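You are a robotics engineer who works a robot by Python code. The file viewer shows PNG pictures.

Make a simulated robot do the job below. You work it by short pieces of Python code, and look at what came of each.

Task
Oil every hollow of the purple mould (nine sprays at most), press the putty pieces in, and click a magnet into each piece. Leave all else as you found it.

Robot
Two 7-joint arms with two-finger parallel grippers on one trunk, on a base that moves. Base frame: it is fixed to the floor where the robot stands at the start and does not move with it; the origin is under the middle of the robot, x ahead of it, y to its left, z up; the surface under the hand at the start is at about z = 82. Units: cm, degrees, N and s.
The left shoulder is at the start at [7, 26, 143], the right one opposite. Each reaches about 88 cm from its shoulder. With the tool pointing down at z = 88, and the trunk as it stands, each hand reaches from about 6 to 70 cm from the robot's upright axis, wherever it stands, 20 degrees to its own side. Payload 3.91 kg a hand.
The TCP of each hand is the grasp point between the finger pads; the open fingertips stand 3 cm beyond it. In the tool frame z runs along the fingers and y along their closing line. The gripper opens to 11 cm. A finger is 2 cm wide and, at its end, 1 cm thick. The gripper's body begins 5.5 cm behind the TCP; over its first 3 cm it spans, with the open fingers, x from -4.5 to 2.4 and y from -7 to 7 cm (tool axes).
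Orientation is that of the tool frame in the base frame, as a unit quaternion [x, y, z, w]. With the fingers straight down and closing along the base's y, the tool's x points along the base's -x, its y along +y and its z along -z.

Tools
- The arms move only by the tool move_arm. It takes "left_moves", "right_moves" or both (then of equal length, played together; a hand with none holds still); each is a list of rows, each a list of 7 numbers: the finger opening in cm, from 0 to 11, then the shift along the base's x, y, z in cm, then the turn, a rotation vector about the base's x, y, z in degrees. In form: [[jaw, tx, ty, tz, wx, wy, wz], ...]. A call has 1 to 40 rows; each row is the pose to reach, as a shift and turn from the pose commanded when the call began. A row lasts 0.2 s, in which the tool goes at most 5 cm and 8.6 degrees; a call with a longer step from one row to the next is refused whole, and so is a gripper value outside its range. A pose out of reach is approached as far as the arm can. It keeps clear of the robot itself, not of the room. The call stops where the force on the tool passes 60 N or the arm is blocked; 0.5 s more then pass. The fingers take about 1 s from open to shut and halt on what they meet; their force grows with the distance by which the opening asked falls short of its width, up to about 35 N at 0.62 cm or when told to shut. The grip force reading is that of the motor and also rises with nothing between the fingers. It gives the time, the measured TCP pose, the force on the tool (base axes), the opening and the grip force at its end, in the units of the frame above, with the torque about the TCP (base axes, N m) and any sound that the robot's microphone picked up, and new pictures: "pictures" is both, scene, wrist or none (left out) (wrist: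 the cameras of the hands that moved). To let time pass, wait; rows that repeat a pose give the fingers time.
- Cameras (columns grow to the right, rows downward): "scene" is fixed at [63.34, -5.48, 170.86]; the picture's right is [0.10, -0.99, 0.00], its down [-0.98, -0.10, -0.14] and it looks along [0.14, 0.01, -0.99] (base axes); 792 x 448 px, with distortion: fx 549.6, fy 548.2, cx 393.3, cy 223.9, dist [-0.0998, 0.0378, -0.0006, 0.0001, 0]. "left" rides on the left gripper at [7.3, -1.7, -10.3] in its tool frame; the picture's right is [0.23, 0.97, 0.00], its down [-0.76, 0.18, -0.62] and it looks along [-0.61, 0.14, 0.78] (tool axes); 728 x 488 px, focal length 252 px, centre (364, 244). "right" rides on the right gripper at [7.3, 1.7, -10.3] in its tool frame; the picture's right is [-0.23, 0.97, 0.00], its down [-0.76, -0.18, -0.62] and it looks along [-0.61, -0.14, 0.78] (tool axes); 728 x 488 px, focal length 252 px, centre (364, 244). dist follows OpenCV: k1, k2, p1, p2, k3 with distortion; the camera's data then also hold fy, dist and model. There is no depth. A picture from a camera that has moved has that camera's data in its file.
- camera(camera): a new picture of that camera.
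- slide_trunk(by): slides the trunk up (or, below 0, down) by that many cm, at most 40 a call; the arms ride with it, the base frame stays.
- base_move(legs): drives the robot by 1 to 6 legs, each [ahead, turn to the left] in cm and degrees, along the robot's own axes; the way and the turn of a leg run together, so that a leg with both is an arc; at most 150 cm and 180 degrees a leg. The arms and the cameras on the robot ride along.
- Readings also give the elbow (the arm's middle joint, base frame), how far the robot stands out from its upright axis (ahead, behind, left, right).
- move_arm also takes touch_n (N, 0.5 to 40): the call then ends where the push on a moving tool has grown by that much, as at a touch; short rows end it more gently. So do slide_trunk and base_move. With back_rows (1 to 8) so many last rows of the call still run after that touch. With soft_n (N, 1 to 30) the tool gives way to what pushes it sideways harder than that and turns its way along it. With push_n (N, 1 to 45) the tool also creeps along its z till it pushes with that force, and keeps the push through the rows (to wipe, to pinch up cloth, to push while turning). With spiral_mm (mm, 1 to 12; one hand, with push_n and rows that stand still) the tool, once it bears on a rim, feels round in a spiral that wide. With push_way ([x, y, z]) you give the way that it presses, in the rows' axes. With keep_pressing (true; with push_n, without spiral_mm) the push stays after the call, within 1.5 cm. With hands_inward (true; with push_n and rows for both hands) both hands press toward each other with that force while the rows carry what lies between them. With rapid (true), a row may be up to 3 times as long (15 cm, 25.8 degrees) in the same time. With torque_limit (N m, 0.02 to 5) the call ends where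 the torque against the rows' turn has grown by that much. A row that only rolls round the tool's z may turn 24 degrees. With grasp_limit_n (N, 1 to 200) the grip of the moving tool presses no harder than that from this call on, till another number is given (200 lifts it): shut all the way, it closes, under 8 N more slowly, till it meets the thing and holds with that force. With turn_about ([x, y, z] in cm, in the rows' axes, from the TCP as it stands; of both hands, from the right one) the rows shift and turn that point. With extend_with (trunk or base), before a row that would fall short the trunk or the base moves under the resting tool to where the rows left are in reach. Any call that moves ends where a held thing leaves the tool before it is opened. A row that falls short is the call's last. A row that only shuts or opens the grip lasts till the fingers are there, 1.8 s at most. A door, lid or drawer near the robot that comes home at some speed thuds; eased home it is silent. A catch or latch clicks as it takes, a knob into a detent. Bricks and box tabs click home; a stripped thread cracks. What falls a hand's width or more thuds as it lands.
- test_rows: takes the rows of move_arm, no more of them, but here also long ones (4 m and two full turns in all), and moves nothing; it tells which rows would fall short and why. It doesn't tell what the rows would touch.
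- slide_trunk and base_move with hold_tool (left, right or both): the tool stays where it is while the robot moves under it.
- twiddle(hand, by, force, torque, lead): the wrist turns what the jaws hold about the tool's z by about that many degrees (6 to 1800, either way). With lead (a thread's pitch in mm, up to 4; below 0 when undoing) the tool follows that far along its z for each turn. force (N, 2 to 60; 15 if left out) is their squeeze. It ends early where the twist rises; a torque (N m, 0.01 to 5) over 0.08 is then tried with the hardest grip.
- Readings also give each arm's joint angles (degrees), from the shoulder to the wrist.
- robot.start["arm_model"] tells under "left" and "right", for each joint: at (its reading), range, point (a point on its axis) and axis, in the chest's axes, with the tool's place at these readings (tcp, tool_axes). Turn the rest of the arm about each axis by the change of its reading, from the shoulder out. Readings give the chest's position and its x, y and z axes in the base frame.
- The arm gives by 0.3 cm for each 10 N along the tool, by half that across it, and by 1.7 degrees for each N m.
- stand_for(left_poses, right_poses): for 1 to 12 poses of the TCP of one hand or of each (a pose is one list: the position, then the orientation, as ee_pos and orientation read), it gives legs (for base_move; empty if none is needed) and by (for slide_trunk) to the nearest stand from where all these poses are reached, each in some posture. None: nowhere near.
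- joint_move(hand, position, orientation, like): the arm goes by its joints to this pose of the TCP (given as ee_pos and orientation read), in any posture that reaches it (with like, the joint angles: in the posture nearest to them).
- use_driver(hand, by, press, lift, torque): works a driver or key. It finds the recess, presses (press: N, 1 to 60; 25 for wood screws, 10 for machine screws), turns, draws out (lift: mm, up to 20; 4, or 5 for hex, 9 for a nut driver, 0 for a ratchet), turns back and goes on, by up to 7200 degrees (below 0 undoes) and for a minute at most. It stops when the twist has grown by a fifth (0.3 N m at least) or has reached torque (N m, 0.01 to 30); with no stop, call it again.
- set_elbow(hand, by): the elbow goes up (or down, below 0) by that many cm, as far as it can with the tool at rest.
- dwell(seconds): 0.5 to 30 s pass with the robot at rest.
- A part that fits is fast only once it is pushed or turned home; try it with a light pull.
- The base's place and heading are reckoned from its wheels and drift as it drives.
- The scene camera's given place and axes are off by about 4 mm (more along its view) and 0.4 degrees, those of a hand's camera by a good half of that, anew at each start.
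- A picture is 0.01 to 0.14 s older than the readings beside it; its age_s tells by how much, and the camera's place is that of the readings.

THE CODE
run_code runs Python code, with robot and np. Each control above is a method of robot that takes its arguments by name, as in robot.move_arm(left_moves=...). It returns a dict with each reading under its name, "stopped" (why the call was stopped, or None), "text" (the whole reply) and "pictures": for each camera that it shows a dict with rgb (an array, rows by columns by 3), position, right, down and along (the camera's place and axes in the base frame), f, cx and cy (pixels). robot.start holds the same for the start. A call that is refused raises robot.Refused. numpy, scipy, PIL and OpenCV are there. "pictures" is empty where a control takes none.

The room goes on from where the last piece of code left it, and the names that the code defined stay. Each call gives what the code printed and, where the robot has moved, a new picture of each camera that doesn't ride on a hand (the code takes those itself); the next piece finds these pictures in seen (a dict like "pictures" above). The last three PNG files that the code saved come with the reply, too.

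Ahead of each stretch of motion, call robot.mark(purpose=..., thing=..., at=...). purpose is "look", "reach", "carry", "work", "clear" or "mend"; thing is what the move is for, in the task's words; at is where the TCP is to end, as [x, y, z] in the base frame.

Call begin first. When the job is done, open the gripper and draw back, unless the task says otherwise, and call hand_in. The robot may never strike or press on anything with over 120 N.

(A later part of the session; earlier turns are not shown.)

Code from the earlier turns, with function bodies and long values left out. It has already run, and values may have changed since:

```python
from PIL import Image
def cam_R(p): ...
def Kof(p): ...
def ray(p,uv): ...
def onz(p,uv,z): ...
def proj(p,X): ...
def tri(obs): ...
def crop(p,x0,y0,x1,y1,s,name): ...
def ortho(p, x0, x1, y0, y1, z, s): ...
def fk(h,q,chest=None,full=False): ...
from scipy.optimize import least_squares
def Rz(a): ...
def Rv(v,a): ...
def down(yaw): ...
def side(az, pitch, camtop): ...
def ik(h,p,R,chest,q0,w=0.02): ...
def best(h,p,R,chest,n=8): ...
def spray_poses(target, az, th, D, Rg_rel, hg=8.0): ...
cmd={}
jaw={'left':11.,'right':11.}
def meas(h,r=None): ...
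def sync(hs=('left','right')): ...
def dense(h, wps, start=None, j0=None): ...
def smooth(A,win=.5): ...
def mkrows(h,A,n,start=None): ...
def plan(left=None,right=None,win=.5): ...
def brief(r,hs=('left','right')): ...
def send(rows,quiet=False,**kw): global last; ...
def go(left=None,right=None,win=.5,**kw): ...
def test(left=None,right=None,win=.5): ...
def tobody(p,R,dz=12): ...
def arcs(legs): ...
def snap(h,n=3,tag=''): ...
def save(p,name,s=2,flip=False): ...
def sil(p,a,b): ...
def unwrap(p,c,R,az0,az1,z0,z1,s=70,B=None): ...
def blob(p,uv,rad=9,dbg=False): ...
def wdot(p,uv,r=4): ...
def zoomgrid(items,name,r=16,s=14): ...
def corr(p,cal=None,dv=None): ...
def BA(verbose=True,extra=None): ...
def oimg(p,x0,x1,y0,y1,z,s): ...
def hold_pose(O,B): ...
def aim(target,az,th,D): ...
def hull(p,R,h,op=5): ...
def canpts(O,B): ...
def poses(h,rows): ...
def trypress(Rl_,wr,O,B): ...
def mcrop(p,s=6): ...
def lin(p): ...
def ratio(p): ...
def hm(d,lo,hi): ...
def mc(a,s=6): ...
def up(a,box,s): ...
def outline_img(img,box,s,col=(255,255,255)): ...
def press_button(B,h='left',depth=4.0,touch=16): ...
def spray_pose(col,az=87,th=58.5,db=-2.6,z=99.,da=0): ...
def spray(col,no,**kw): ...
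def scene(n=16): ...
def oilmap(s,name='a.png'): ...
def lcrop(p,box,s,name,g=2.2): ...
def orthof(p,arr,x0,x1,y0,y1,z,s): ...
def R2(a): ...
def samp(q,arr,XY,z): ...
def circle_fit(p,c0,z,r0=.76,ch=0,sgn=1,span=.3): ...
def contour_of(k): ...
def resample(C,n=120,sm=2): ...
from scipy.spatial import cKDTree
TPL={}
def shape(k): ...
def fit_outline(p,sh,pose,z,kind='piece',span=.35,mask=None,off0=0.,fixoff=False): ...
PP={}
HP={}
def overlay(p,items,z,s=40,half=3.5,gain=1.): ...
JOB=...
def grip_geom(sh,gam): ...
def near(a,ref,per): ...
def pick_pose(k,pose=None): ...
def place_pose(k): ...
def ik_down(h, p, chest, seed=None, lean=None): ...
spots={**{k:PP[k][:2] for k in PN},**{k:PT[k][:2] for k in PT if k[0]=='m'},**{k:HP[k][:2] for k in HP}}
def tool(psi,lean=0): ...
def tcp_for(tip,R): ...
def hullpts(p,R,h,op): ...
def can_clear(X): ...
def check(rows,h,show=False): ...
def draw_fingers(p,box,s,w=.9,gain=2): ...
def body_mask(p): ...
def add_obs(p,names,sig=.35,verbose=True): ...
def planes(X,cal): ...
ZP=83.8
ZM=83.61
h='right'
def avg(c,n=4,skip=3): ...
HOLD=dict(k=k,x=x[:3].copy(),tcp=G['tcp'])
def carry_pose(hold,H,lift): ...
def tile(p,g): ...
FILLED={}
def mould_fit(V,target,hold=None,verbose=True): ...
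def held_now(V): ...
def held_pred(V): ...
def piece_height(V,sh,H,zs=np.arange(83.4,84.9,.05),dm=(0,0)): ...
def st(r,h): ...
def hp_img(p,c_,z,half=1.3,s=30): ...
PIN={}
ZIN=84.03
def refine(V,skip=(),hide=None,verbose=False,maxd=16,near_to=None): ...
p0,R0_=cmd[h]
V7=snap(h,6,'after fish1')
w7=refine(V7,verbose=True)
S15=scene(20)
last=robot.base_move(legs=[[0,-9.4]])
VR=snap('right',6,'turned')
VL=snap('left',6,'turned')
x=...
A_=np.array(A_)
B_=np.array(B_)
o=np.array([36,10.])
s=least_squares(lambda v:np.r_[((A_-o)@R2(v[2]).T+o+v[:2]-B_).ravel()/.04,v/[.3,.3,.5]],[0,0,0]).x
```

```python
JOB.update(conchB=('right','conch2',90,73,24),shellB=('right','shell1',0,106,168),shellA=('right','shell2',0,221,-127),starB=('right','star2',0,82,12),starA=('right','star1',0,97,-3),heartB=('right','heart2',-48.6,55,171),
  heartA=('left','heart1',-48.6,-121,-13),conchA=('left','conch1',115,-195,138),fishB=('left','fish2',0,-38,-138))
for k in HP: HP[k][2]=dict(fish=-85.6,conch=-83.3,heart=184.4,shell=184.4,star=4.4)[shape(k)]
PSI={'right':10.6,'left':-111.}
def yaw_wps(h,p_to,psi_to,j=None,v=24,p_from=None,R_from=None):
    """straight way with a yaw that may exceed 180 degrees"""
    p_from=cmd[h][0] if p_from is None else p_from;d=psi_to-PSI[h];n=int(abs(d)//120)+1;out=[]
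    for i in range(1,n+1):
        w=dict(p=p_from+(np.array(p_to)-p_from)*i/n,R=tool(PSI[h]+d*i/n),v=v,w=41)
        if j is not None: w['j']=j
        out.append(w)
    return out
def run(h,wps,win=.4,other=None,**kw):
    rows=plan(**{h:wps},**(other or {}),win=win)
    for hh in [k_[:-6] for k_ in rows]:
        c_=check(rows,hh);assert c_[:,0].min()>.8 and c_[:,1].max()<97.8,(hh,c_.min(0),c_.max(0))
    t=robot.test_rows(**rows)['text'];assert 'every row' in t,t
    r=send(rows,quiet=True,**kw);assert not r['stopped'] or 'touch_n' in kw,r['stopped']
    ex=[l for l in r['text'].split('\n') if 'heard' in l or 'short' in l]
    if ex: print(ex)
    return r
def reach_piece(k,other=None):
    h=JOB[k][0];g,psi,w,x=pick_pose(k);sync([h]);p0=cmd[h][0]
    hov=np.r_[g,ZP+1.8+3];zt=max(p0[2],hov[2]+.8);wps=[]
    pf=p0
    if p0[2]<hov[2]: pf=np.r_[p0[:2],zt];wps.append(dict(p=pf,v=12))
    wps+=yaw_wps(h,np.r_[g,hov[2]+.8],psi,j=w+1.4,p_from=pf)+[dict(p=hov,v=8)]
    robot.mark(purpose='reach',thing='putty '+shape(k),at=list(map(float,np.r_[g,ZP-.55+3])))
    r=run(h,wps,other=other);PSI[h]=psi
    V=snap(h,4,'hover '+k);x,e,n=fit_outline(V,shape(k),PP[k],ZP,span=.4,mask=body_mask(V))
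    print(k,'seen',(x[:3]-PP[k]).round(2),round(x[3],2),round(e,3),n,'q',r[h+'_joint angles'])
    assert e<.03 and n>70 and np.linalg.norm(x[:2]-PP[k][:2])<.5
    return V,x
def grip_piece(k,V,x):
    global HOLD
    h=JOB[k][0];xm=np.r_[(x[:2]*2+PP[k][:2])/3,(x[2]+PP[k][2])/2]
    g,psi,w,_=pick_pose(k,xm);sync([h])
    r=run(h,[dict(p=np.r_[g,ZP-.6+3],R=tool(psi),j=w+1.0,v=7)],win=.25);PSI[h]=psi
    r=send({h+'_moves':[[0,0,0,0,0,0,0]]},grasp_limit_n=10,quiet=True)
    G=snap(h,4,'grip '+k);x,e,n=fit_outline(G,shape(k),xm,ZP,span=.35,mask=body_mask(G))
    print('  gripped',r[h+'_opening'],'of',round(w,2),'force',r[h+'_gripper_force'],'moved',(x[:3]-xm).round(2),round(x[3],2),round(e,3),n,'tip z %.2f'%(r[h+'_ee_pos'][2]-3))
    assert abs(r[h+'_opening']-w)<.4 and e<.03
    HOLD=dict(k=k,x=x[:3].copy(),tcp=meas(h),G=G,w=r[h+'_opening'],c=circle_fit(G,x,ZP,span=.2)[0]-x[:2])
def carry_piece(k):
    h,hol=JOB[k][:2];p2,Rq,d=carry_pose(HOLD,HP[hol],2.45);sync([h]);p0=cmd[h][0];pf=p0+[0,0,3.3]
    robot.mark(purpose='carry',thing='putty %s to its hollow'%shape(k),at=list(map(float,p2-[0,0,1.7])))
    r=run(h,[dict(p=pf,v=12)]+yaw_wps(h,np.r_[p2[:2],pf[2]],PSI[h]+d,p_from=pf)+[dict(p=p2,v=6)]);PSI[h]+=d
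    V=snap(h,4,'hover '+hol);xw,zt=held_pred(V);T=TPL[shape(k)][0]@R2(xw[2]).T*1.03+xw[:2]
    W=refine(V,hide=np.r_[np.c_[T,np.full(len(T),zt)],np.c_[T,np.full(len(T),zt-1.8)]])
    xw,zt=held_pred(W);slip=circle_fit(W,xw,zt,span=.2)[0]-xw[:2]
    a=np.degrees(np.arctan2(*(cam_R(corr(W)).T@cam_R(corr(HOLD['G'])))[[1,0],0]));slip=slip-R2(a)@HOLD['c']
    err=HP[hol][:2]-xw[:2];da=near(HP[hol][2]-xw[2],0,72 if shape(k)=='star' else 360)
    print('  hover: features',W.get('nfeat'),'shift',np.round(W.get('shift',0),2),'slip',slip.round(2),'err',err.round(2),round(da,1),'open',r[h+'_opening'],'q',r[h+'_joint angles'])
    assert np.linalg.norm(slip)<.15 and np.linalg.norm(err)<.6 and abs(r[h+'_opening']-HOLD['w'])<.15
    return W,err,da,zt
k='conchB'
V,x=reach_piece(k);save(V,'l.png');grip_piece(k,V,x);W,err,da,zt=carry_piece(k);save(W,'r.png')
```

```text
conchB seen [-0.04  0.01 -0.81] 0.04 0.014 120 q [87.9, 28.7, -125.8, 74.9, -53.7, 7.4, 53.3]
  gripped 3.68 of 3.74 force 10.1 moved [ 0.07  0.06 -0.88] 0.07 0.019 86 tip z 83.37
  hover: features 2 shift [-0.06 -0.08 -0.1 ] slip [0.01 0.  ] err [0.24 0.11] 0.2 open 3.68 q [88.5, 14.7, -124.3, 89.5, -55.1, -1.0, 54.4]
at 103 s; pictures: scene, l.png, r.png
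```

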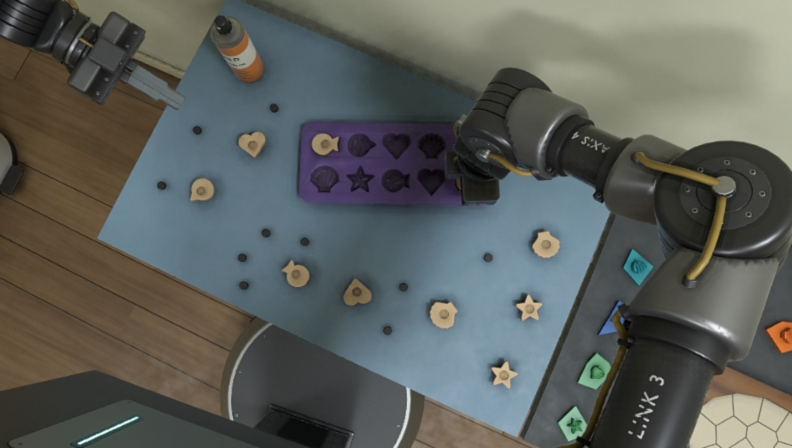

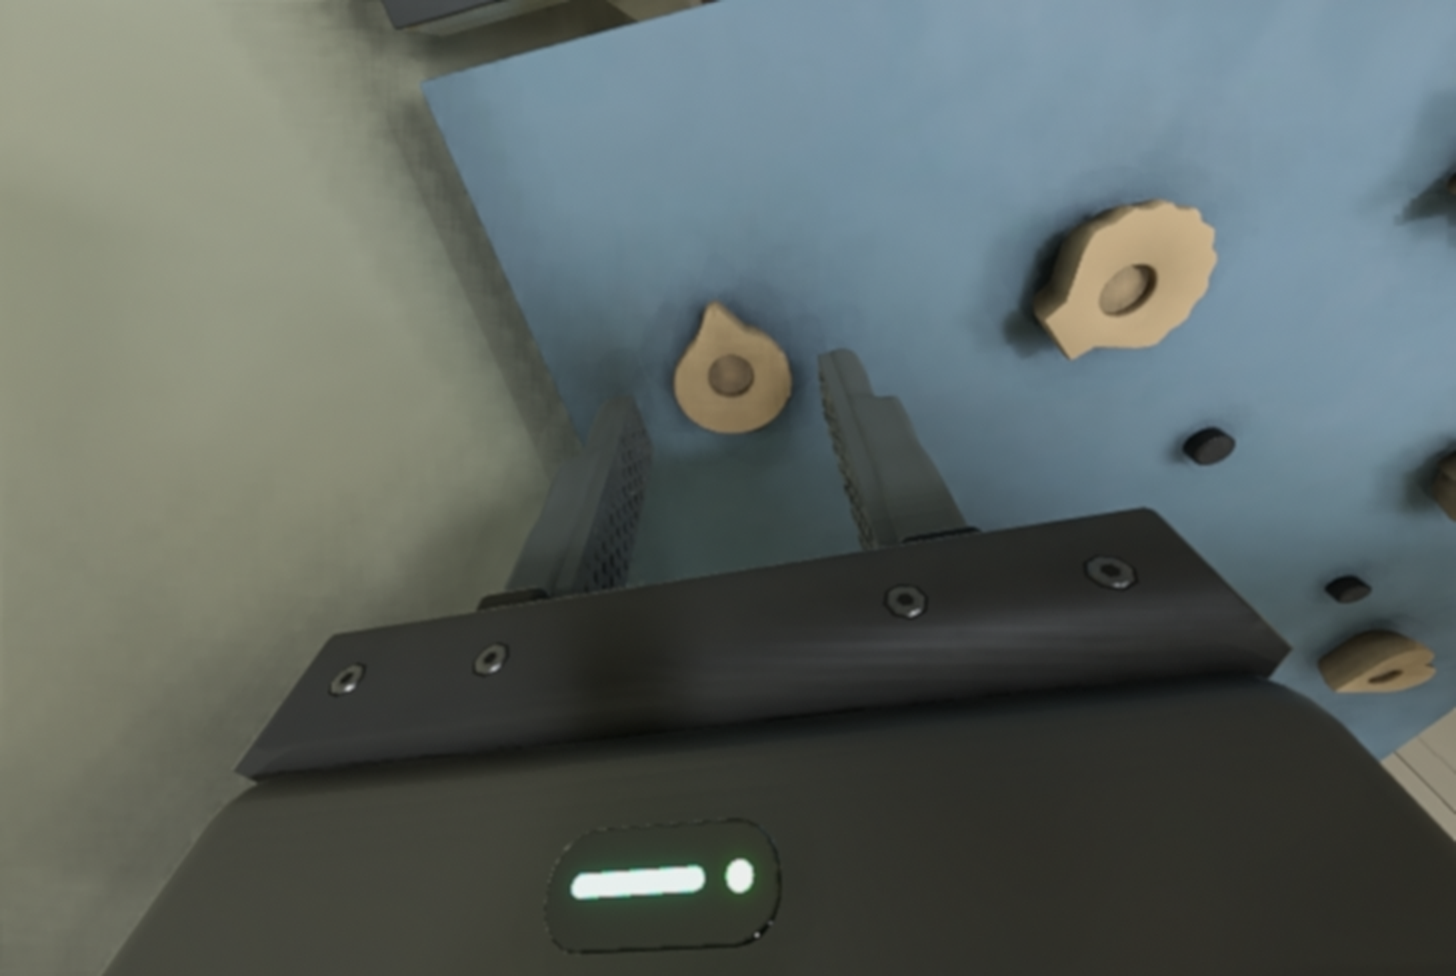

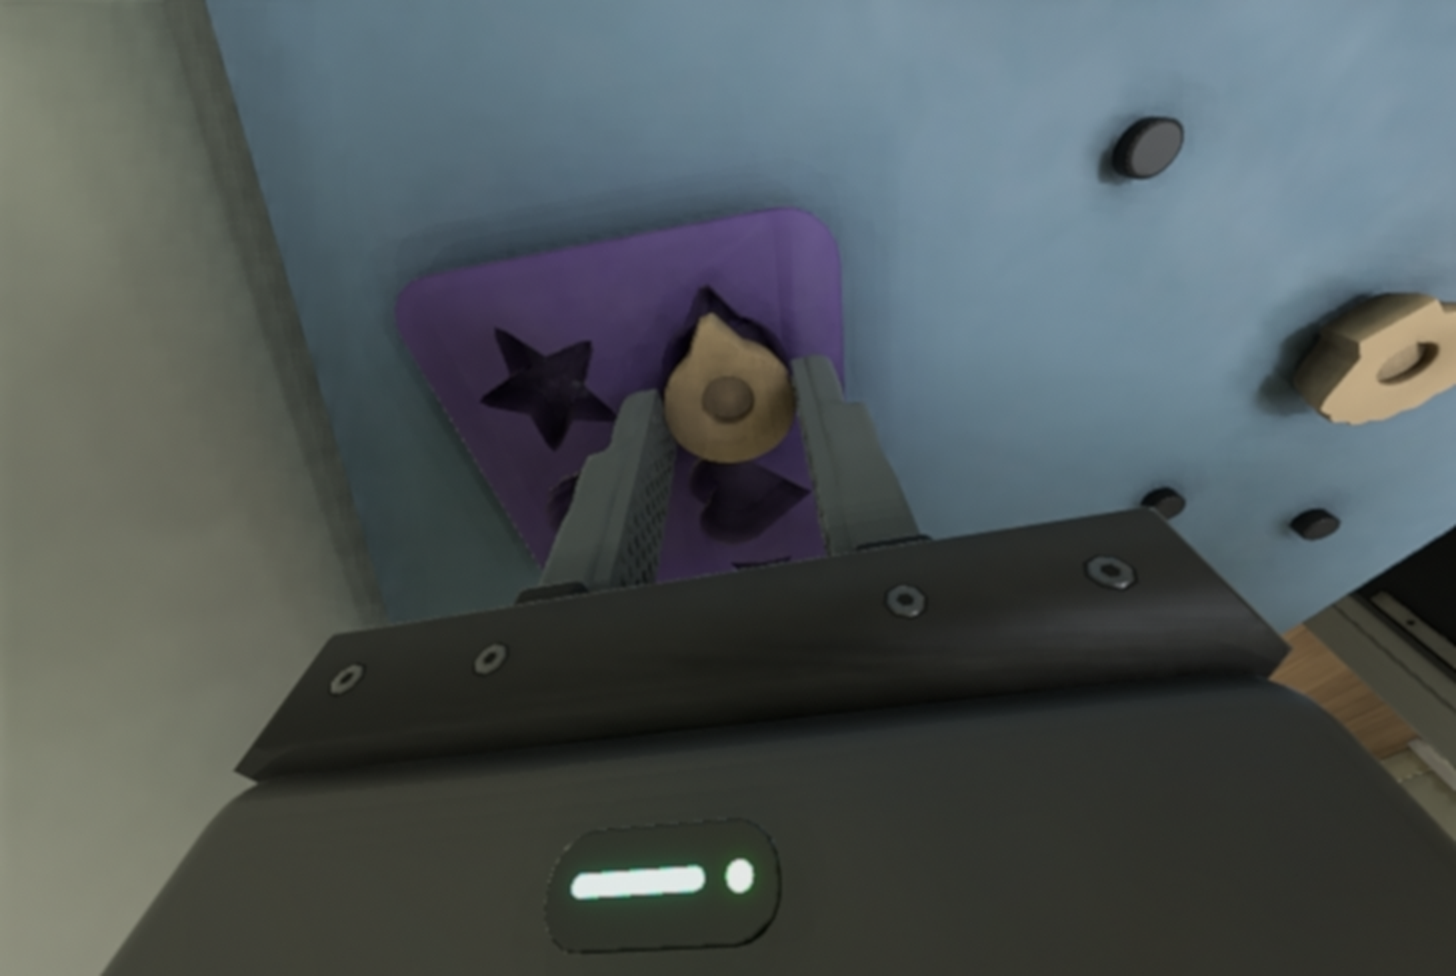

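```python
def tip_z(W):
    h=W['hand'];return .5*(meas(h)[0][2]-3)+.5*(W['position'][2]-13.33)
def finger_free(h,hol,err,w):
    P_,R_=meas(h);F=np.array([(x,s*y,3) for x in np.linspace(-1.1,1.1,7) for s in(-1,1) for y in np.linspace(w/2,w/2+1.45,5)])@R_.T+P_
    F=F[:,:2]+err;d=9
    for k2 in FILLED:
        if k2==hol: continue
        T=TPL[shape(k2)][0]@R2(HP[k2][2]).T+HP[k2][:2];d=min(d,cKDTree(T).query(F)[0].min())
    return d>.3
def place_piece(k,W,err,da,zt):
    h,hol=JOB[k][:2];w=HOLD['w'];sync([h])
    zend=83.8 if finger_free(h,hol,err,w) else 84.2
    drop=tip_z(W)-zend
    rows={h+'_moves':[[0,float(err[0]),float(err[1]),-float(drop*s),0,0,float(da)] for s in (.2,.5,.78,1)]}
    r=send(rows,quiet=True);PSI[h]+=da;Fz=r[h+'_wrist_force']
    print('  lowered: tip z %.2f'%(r[h+'_ee_pos'][2]-3),'F',Fz,'bottom %.2f'%(zt-1.76-drop))
    assert Fz[2]<4,'contact while lowering'
    r=send({h+'_moves':[[w+.6,0,0,0,0,0,0]]},quiet=True)
    sync([h]);FILLED[hol]=k
    V=snap(h,4,'loose '+hol);W2=refine(V,skip=[hol]);x,e,n=fit_outline(W2,shape(k),HP[hol],ZIN,span=.3,mask=body_mask(V))
    print('  lies at',(x[:3]-HP[hol]).round(2),round(x[3],2),round(e,3),n,[l for l in r['text'].split('\n') if 'heard' in l])
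    assert np.linalg.norm(x[:2]-HP[hol][:2])<.25 and abs(x[2]-HP[hol][2])<6
    PIN[hol]=x[:3]
    return W2
def press_piece(k,W2):
    h,hol=JOB[k][:2];sync([h]);o=jaw[h];up_=84.6-(cmd[h][0][2]-3)
    dxy=HP[hol][:2]-np.array(W2.get('shift',np.zeros(3)))[:2]*.5-cmd[h][0][:2];dxy=list(map(float,dxy))
    robot.mark(purpose='work',thing='putty %s, press it in'%shape(k),at=list(map(float,np.r_[HP[hol][:2],87.0])))
    r=send({h+'_moves':[[o,0,0,up_*.6,0,0,0],[o,0,0,up_,0,0,0],[o,*dxy,up_,0,0,0],[0,*dxy,up_,0,0,0]]},grasp_limit_n=200,quiet=True)
    assert r[h+'_opening']<.3,'fingers did not shut'
    r=send({h+'_moves':[[0,0,0,-d,0,0,0] for d in (.45,.9,1.35,1.8,2.1,2.1,2.1)]},quiet=True);st(r,h)
    assert r[h+'_ee_pos'][2]-3<84.25,'not home'
    r0=cmd[h][0].copy()
    return r
W2=place_piece(k,W,err,da,zt);save(W2,'r.png');r=press_piece(k,W2)
```

```text
lowered: tip z 83.77 F [-2.5, -0.4, 2.6] bottom 82.57
  lies at [0.1  0.15 1.55] 0.04 0.013 120 []
   tip z 84.15 xy [83.09, -16.86] F [-1.0, -3.7, 35.7] open 0.0 t 108.6  ['left_mean force: [0.11, 0.11, -0.21]', 'right_mean force: [-1.98, -3.7, 35.96]']
at 109 s; pictures: scene, r.png
```

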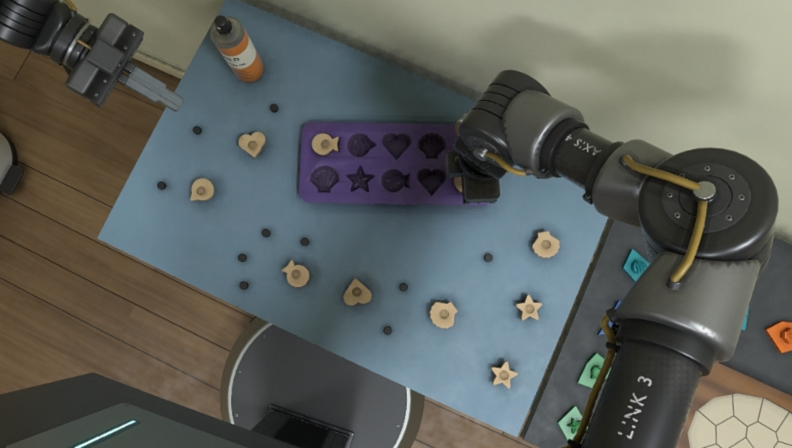

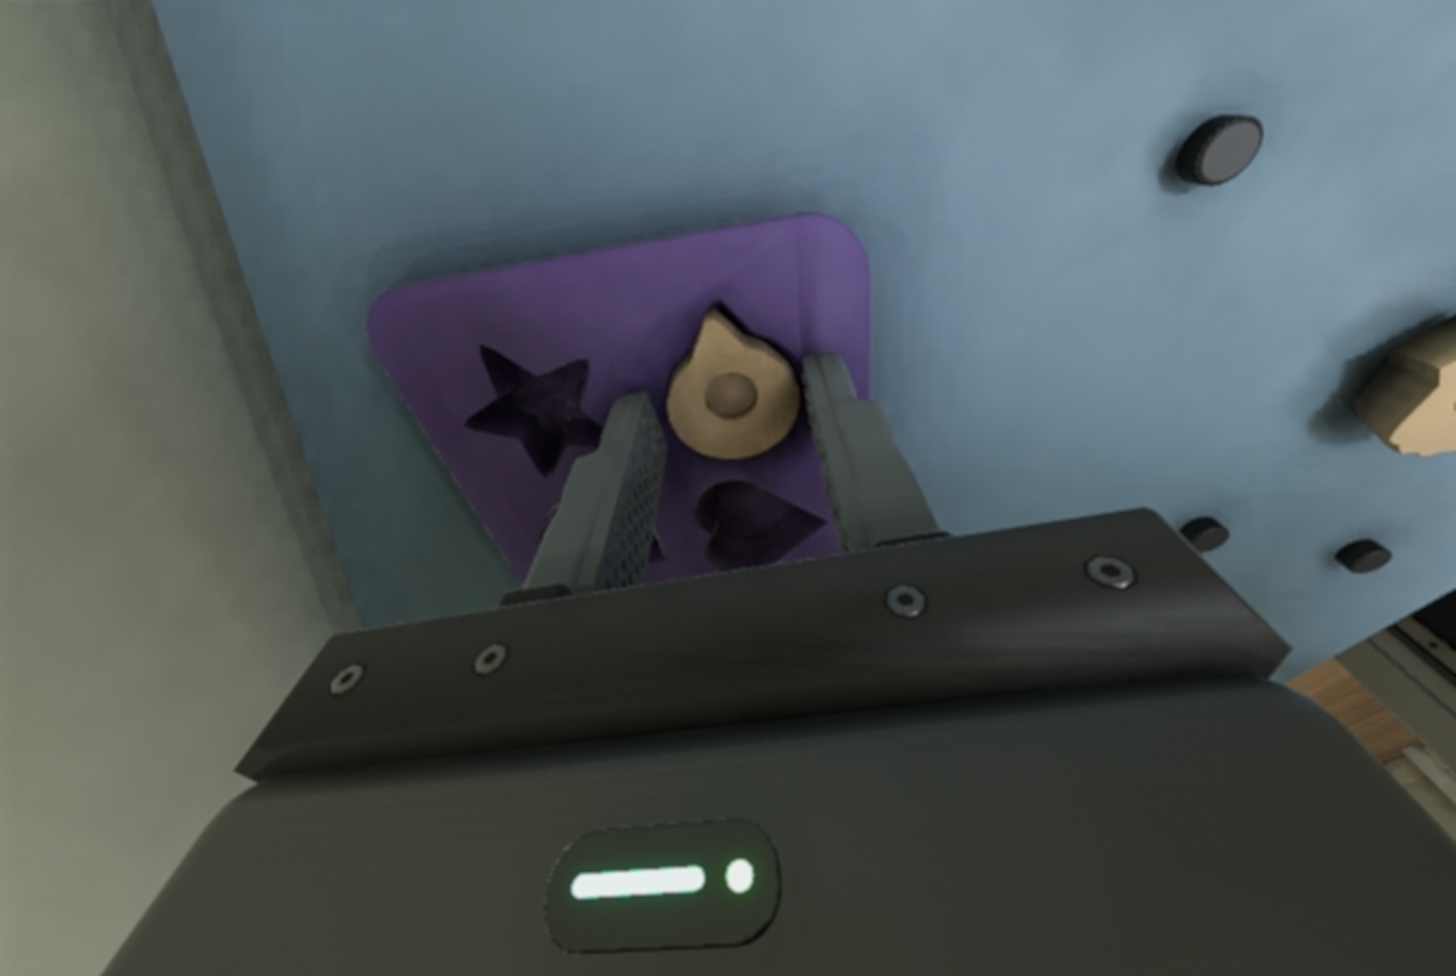

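```python
def reach_piece(k,other=None):
    h=JOB[k][0];g,psi,w,x=pick_pose(k);p0=cmd[h][0]
    hov=np.r_[g,ZP+1.8+3];zt=max(p0[2],hov[2]+.8);wps=[]
    pf=p0
    if p0[2]<hov[2]: pf=np.r_[p0[:2],zt];wps.append(dict(p=pf,v=12))
    wps+=yaw_wps(h,np.r_[g,hov[2]+.8],psi,j=w+1.4,p_from=pf)+[dict(p=hov,v=8)]
    robot.mark(purpose='reach',thing='putty '+shape(k),at=list(map(float,np.r_[g,ZP-.55+3])))
    r=run(h,wps,other=other);PSI[h]=psi
    V=snap(h,4,'hover '+k);x,e,n=fit_outline(V,shape(k),PP[k],ZP,span=.4,mask=body_mask(V))
    print(k,'seen',(x[:3]-PP[k]).round(2),round(x[3],2),round(e,3),n,'q',r[h+'_joint angles'],'meas-cmd',(meas(h)[0]-cmd[h][0]).round(2))
    assert e<.03 and n>70 and np.linalg.norm(x[:2]-PP[k][:2])<.5
    return V,x
del PIN['conch2']
k='shellB'
V,x=reach_piece(k);S16=scene(8);grip_piece(k,V,x);W,err,da,zt=carry_piece(k);save(W,'r.png')
print('meas-cmd',(meas('right')[0]-cmd['right'][0]).round(2))
print(piece_height(W,'conch',HP['conch2'],np.array([83.9,84.05,84.2])).round(3))
x=fit_outline(S16,'conch',HP['conch2'],ZIN,span=.3);print(x[0][:3]-HP['conch2'],x[1:])
x=fit_outline(S16,'fish',HP['fish1'],ZIN,span=.3);print(x[0][:3]-HP['fish1'],x[1:])
Image.fromarray(mcrop(S16,5)).save('a.png')
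```

```text
shellB seen [-0.08  0.09  0.4 ] 0.05 0.011 120 q [88.8, 38.8, -125.2, 104.1, -54.9, -9.2, 33.9] meas-cmd [0.25 0.07 0.16]
  gripped 4.24 of 4.18 force 6.1 moved [ 0.18  0.07 -1.18] 0.11 0.017 96 tip z 83.04
  hover: features 4 shift [ 0.2  -0.07 -0.06] slip [-0.01  0.  ] err [-0.23 -0.23] 0.2 open 4.24 q [87.7, 1.1, -126.2, 71.4, -54.5, 8.6, -124.4]
meas-cmd [ 0.02 -0.02  0.04]
Traceback (most recent call last):
  File "code60", line 18, in <module>
    print(piece_height(W,'conch',HP['conch2'],np.array([83.9,84.05,84.2])).round(3))
          ~~~~~~~~~~~~^^^^^^^^^^^^^^^^^^^^^^^^^^^^^^^^^^^^^^^^^^^^^^^^^^^^
  File "code47", line 14, in piece_height
    x,e,n=fit_outline(V,sh,np.r_[H[:2]+dm,H[2]],z,span=.25,mask=body_mask(V));out.append((z,*(x[:2]-H[:2]-dm),x[2]-H[2],x[3],e,n))
          ~~~~~~~~~~~^^^^^^^^^^^^^^^^^^^^^^^^^^^^^^^^^^^^^^^^^^^^^^^^^^^^^^^^
  File "code33", line 54, in fit_outline
    E=Pw+Nw*ts[j][:,None];gm=g.max(1);w=np.clip(gm/np.percentile(gm[~bad],60),0,1)*~bad*(j>0)*(j<len(ts)-1)
                                                   ~~~~~~~~~~~~~^^^^^^^^^^^^^
IndexError: index -1 is out of bounds for axis 0 with size 0
at 119 s; pictures: scene, r.png
```

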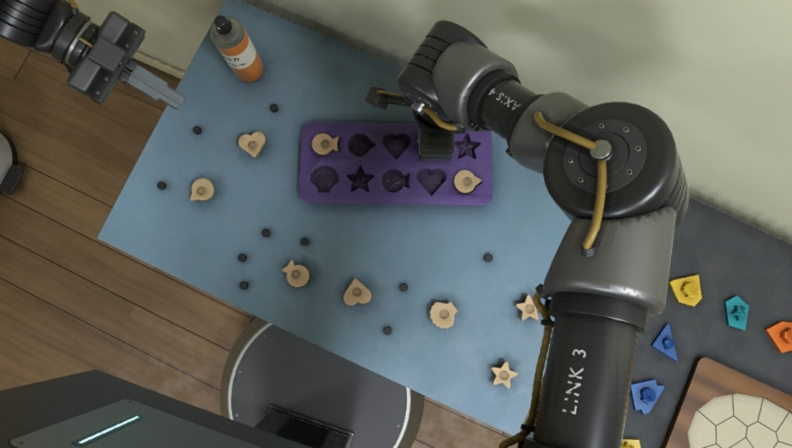

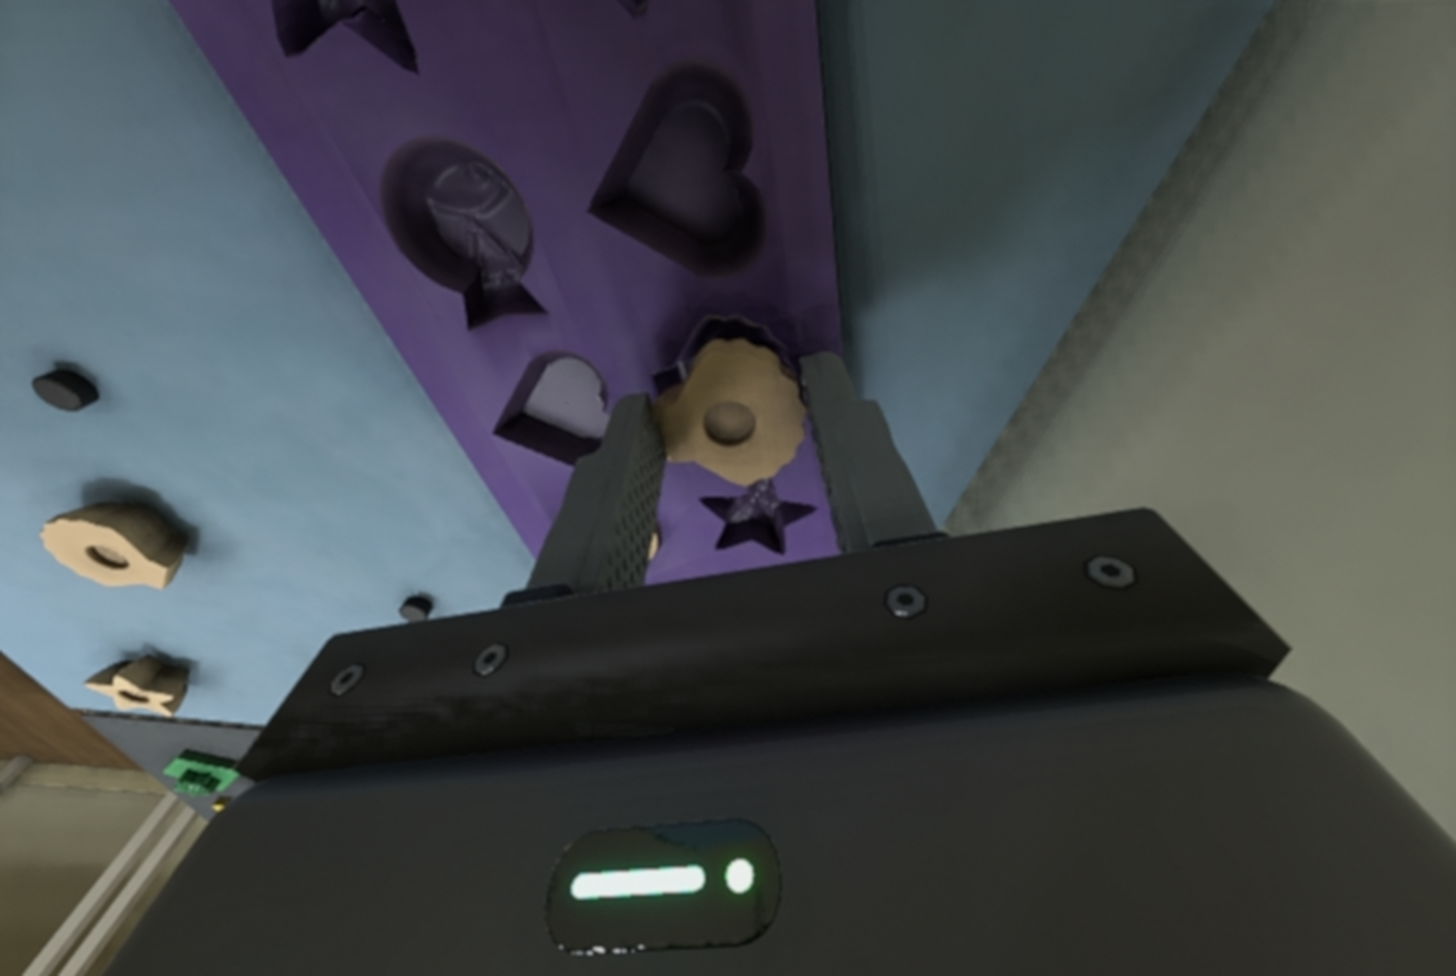

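```python
S17=scene(10)
for kk in ('conch2','fish1'):
    x=fit_outline(S17,shape(kk),HP[kk],ZIN,span=.3);print(kk,(x[0][:3]-HP[kk]).round(2),x[1:],(circle_fit(S17,HP[kk],ZIN)[0]-HP[kk][:2]).round(2))
print('pocket - outline at grip',HOLD['c'].round(2))
G=HOLD['G'];xw,zt=held_pred(W);cc=circle_fit(W,xw,zt,span=.2);print('err by pocket',(HP['shell1'][:2]-cc[0]).round(2),cc[1],zt)
Image.fromarray(np.hstack(overlay(G,[('shell',HOLD['x'])],ZP,80,gain=1.5)+overlay(W,[('shell',xw)],zt,80,gain=1.5))).save('a.png')
Image.fromarray(mcrop(S17,5)).save('b.png')
```

```text
conch2 [0.04 0.04 2.27] (0.009332959017893036, 120) [0.   0.04]
fish1 [-0.04  0.07  0.38] (0.010260524607619413, 120) [-0.04  0.05]
pocket - outline at grip [0.03 0.09]
err by pocket [-0.18 -0.15] 0.7491678055023744 86.15419111740917
at 119 s; pictures: a.png, b.png
```

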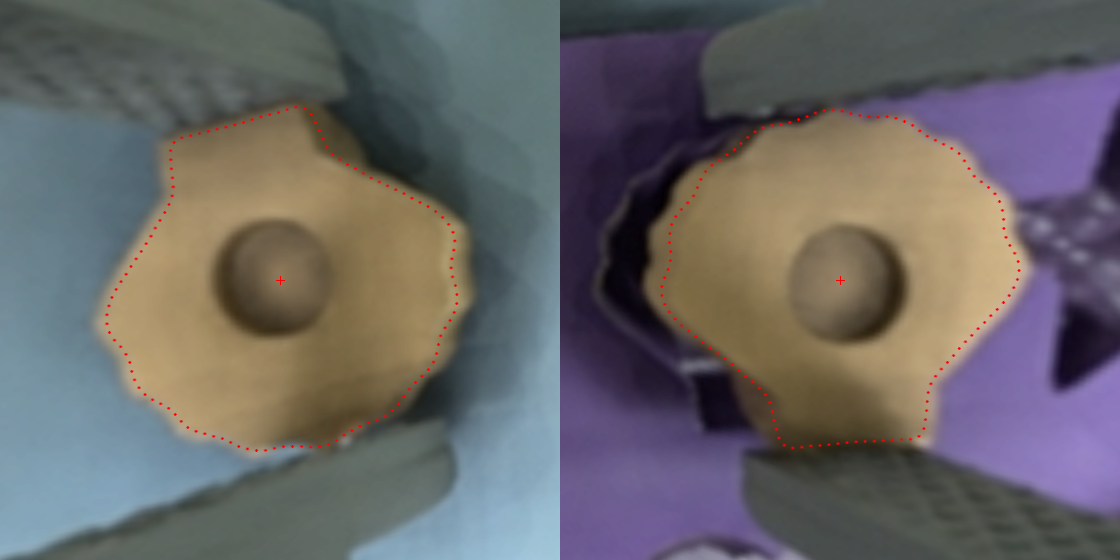

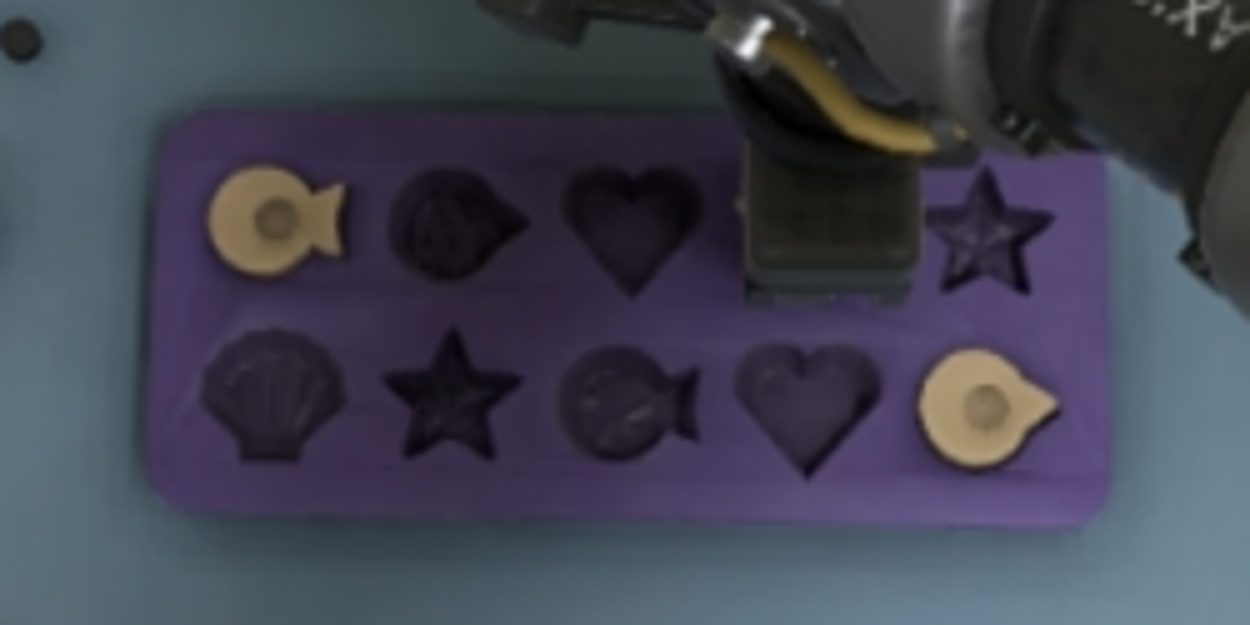

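```python
PIN['conch2']=fit_outline(S17,'conch',HP['conch2'],ZIN,span=.3)[0][:3]
def carry_piece(k):
    h,hol=JOB[k][:2];HOLD['x'][:2]+=HOLD['c'];HOLD['c']=np.zeros(2)
    p2,Rq,d=carry_pose(HOLD,HP[hol],2.45);sync([h]);p0=cmd[h][0];pf=p0+[0,0,3.3]
    robot.mark(purpose='carry',thing='putty %s to its hollow'%shape(k),at=list(map(float,p2-[0,0,1.7])))
    r=run(h,[dict(p=pf,v=12)]+yaw_wps(h,np.r_[p2[:2],pf[2]],PSI[h]+d,p_from=pf)+[dict(p=p2,v=6)]);PSI[h]+=d
    V=snap(h,4,'hover '+hol);xw,zt=held_pred(V);T=TPL[shape(k)][0]@R2(xw[2]).T*1.03+xw[:2]
    W=refine(V,hide=np.r_[np.c_[T,np.full(len(T),zt)],np.c_[T,np.full(len(T),zt-1.8)]])
    xw,zt=held_pred(W);slip=circle_fit(W,xw,zt,span=.2)[0]-xw[:2]
    err=HP[hol][:2]-xw[:2];da=near(HP[hol][2]-xw[2],0,72 if shape(k)=='star' else 360)
    print('  hover: features',W.get('nfeat'),'shift',np.round(W.get('shift',0),2),'slip',slip.round(2),'err',err.round(2),round(da,1),'open',r[h+'_opening'],'q',r[h+'_joint angles'])
    assert np.linalg.norm(slip)<.15 and np.linalg.norm(err)<.6 and abs(r[h+'_opening']-HOLD['w'])<.15
    return W,err,da,zt
def place_piece(k,W,err,da,zt):
    h,hol=JOB[k][:2];w=HOLD['w'];sync([h])
    zend=83.8 if finger_free(h,hol,err,w) else 84.2
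    drop=tip_z(W)-zend
    rows={h+'_moves':[[0,float(err[0]),float(err[1]),-float(drop*s),0,0,float(da)] for s in (.2,.5,.78,1)]}
    r=send(rows,quiet=True);PSI[h]+=da;Fz=r[h+'_wrist_force']
    print('  lowered: tip z %.2f'%(r[h+'_ee_pos'][2]-3),'F',Fz,'bottom %.2f'%(zt-1.76-drop))
    assert Fz[2]<5,'contact while lowering'
    r=send({h+'_moves':[[w+.6,0,0,0,0,0,0]]},quiet=True)
    sync([h]);FILLED[hol]=k
    V=snap(h,4,'loose '+hol);W2=refine(V,skip=[hol]);x,e,n=fit_outline(W2,shape(k),HP[hol],ZIN,span=.3,mask=body_mask(V));c_=circle_fit(W2,x,ZIN,span=.25)[0]
    print('  lies at',(c_-HP[hol][:2]).round(2),'outline',(x[:3]-HP[hol]).round(2),round(x[3],2),round(e,3),n,[l for l in r['text'].split('\n') if 'heard' in l])
    assert np.linalg.norm(c_-HP[hol][:2])<.28 and abs(x[2]-HP[hol][2])<6
    return W2
def survey(S=None):
    S=S or scene(8)
    for kk in FILLED:
        try: x,e,n=fit_outline(S,shape(kk),HP[kk],ZIN,span=.3)
        except Exception: continue
        c_,r_=circle_fit(S,x,ZIN);ok=e<.022 and n>112 and np.linalg.norm(c_-x[:2])<.09 and abs(x[3]-.02)<.05 and abs(r_-.76)<.05
        if ok: PIN[kk]=x[:3]
        print('   scene',kk,(x[:3]-HP[kk]).round(2) if ok else 'hidden',end=';')
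    print();return S
err=np.array([-.18,-.15])
W2=place_piece(k,W,err,da,zt);r=press_piece(k,W2)
k='shellA'
V,x=reach_piece(k);S=survey();grip_piece(k,V,x);W,err,da,zt=carry_piece(k);save(W,'r.png');Image.fromarray(mcrop(S,5)).save('b.png')
```

```text
lowered: tip z 83.98 F [-0.1, 0.1, 0.5] bottom 82.70
  lies at [0.03 0.08] outline [0.06 0.05 1.27] 0.03 0.011 120 []
   tip z 84.13 xy [88.28, -10.86] F [-3.9, -5.0, 38.2] open 0.0 t 123.8  ['left_mean force: [-0.24, -0.48, 0.24]', 'right_mean force: [-3.41, -5.9, 37.52]']
shellA seen [-0.19  0.11  0.03] -0.01 0.009 120 q [81.3, 20.3, -125.2, 131.7, -65.0, -31.2, -37.1] meas-cmd [-0.07 -0.09 -0.14]
   scene fish1 [-0.05  0.06  0.82];   scene conch2 [0.06 0.05 2.04];   scene shell1 [0.05 0.1  1.52];
  gripped 4.23 of 4.18 force 8.3 moved [-0.03  0.15  0.15] 0.01 0.01 94 tip z 83.41
  hover: features 3 shift [ 0.13 -0.12 -0.03] slip [0.01 0.  ] err [ 0.25 -0.18] -0.2 open 4.23 q [78.7, -11.9, -109.0, 74.7, -70.9, -6.6, 70.0]
at 133 s; pictures: scene, r.png, b.png
```

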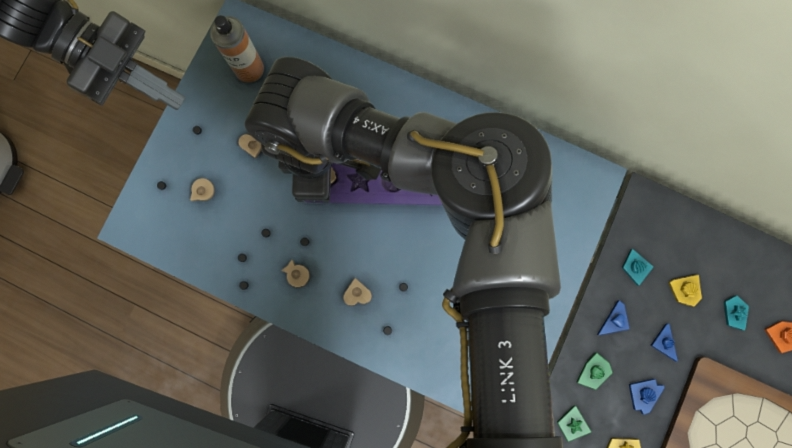

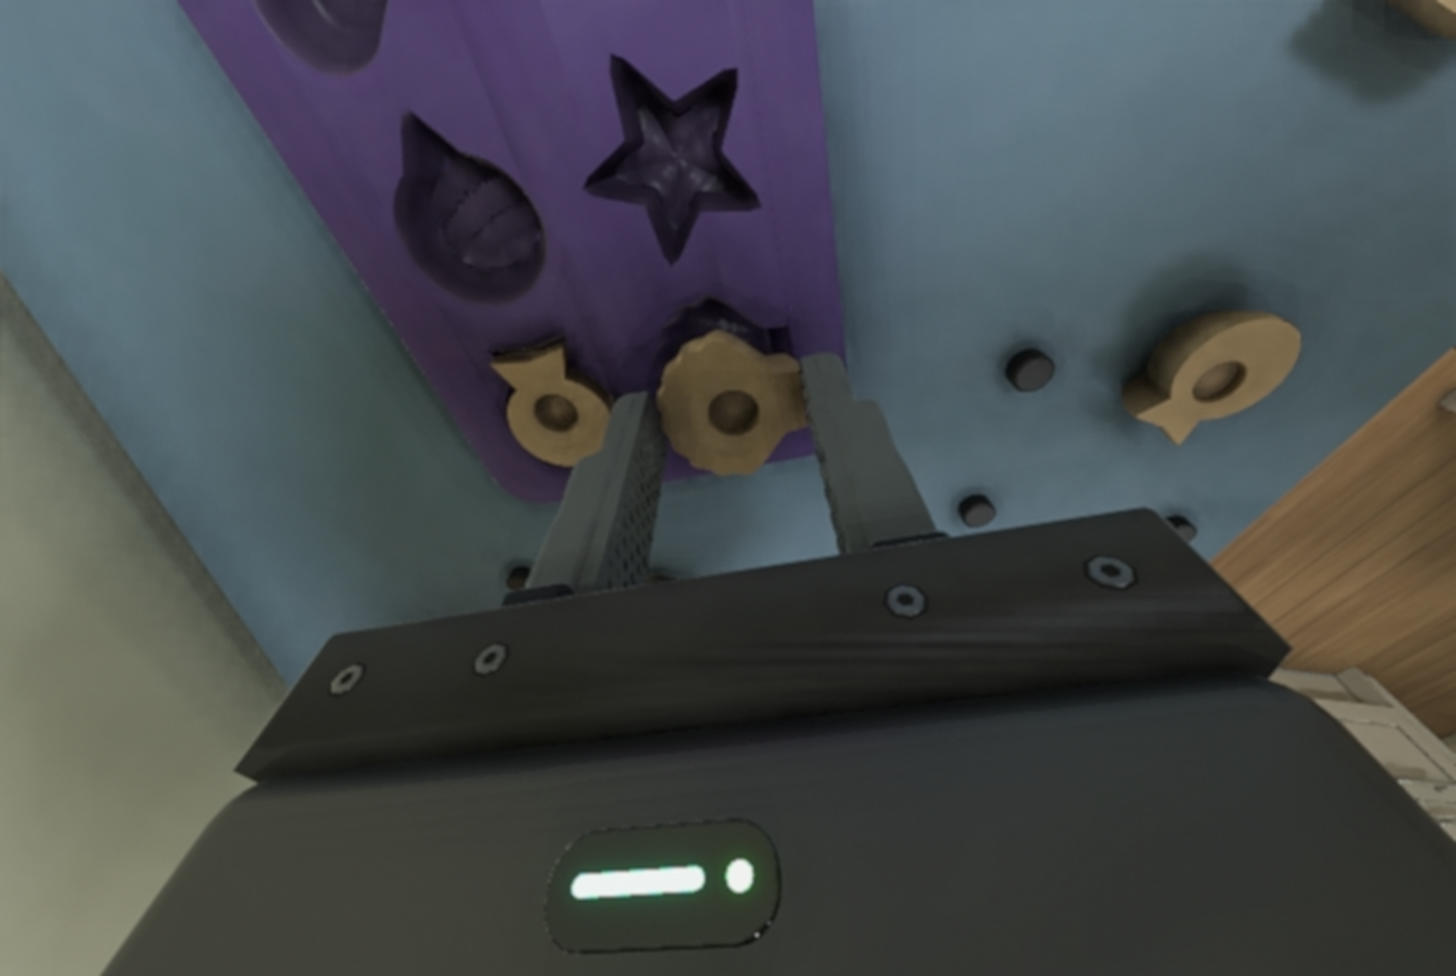

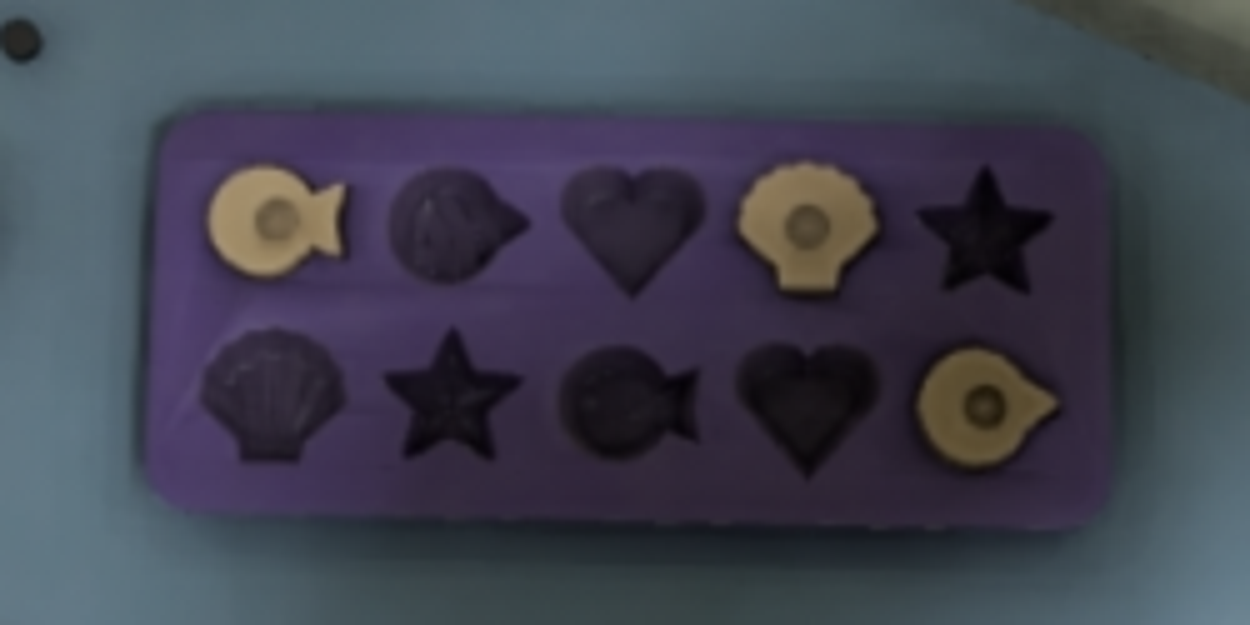

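```python
W2=place_piece(k,W,err,da,zt);r=press_piece(k,W2)
k='starB'
V,x=reach_piece(k);S=survey();save(V,'l.png');Image.fromarray(mcrop(S,5)).save('b.png')
```

```text
lowered: tip z 83.91 F [0.1, -0.6, -0.3] bottom 82.49
  lies at [ 0.06 -0.05] outline [ 0.09 -0.03 -0.07] 0.02 0.01 120 []
   tip z 84.14 xy [81.11, 6.29] F [2.9, -3.5, 40.8] open 0.0 t 138.1  ['left_mean force: [-0.01, 0.0, -0.07]', 'right_mean force: [2.35, -3.31, 38.95]']
starB seen [ 0.05  0.11 -0.22] -0.02 0.018 119 q [75.3, 46.7, -123.9, 141.6, -67.2, -40.3, 84.5] meas-cmd [ 0.21 -0.28  0.16]
   scene fish1 [-0.05  0.06  0.52];   scene conch2 [0.04 0.04 2.26];   scene shell1 [0.04 0.09 1.12];   scene shell2 [ 0.   -0.05 -1.04];
at 141 s; pictures: scene, l.png, b.png
```

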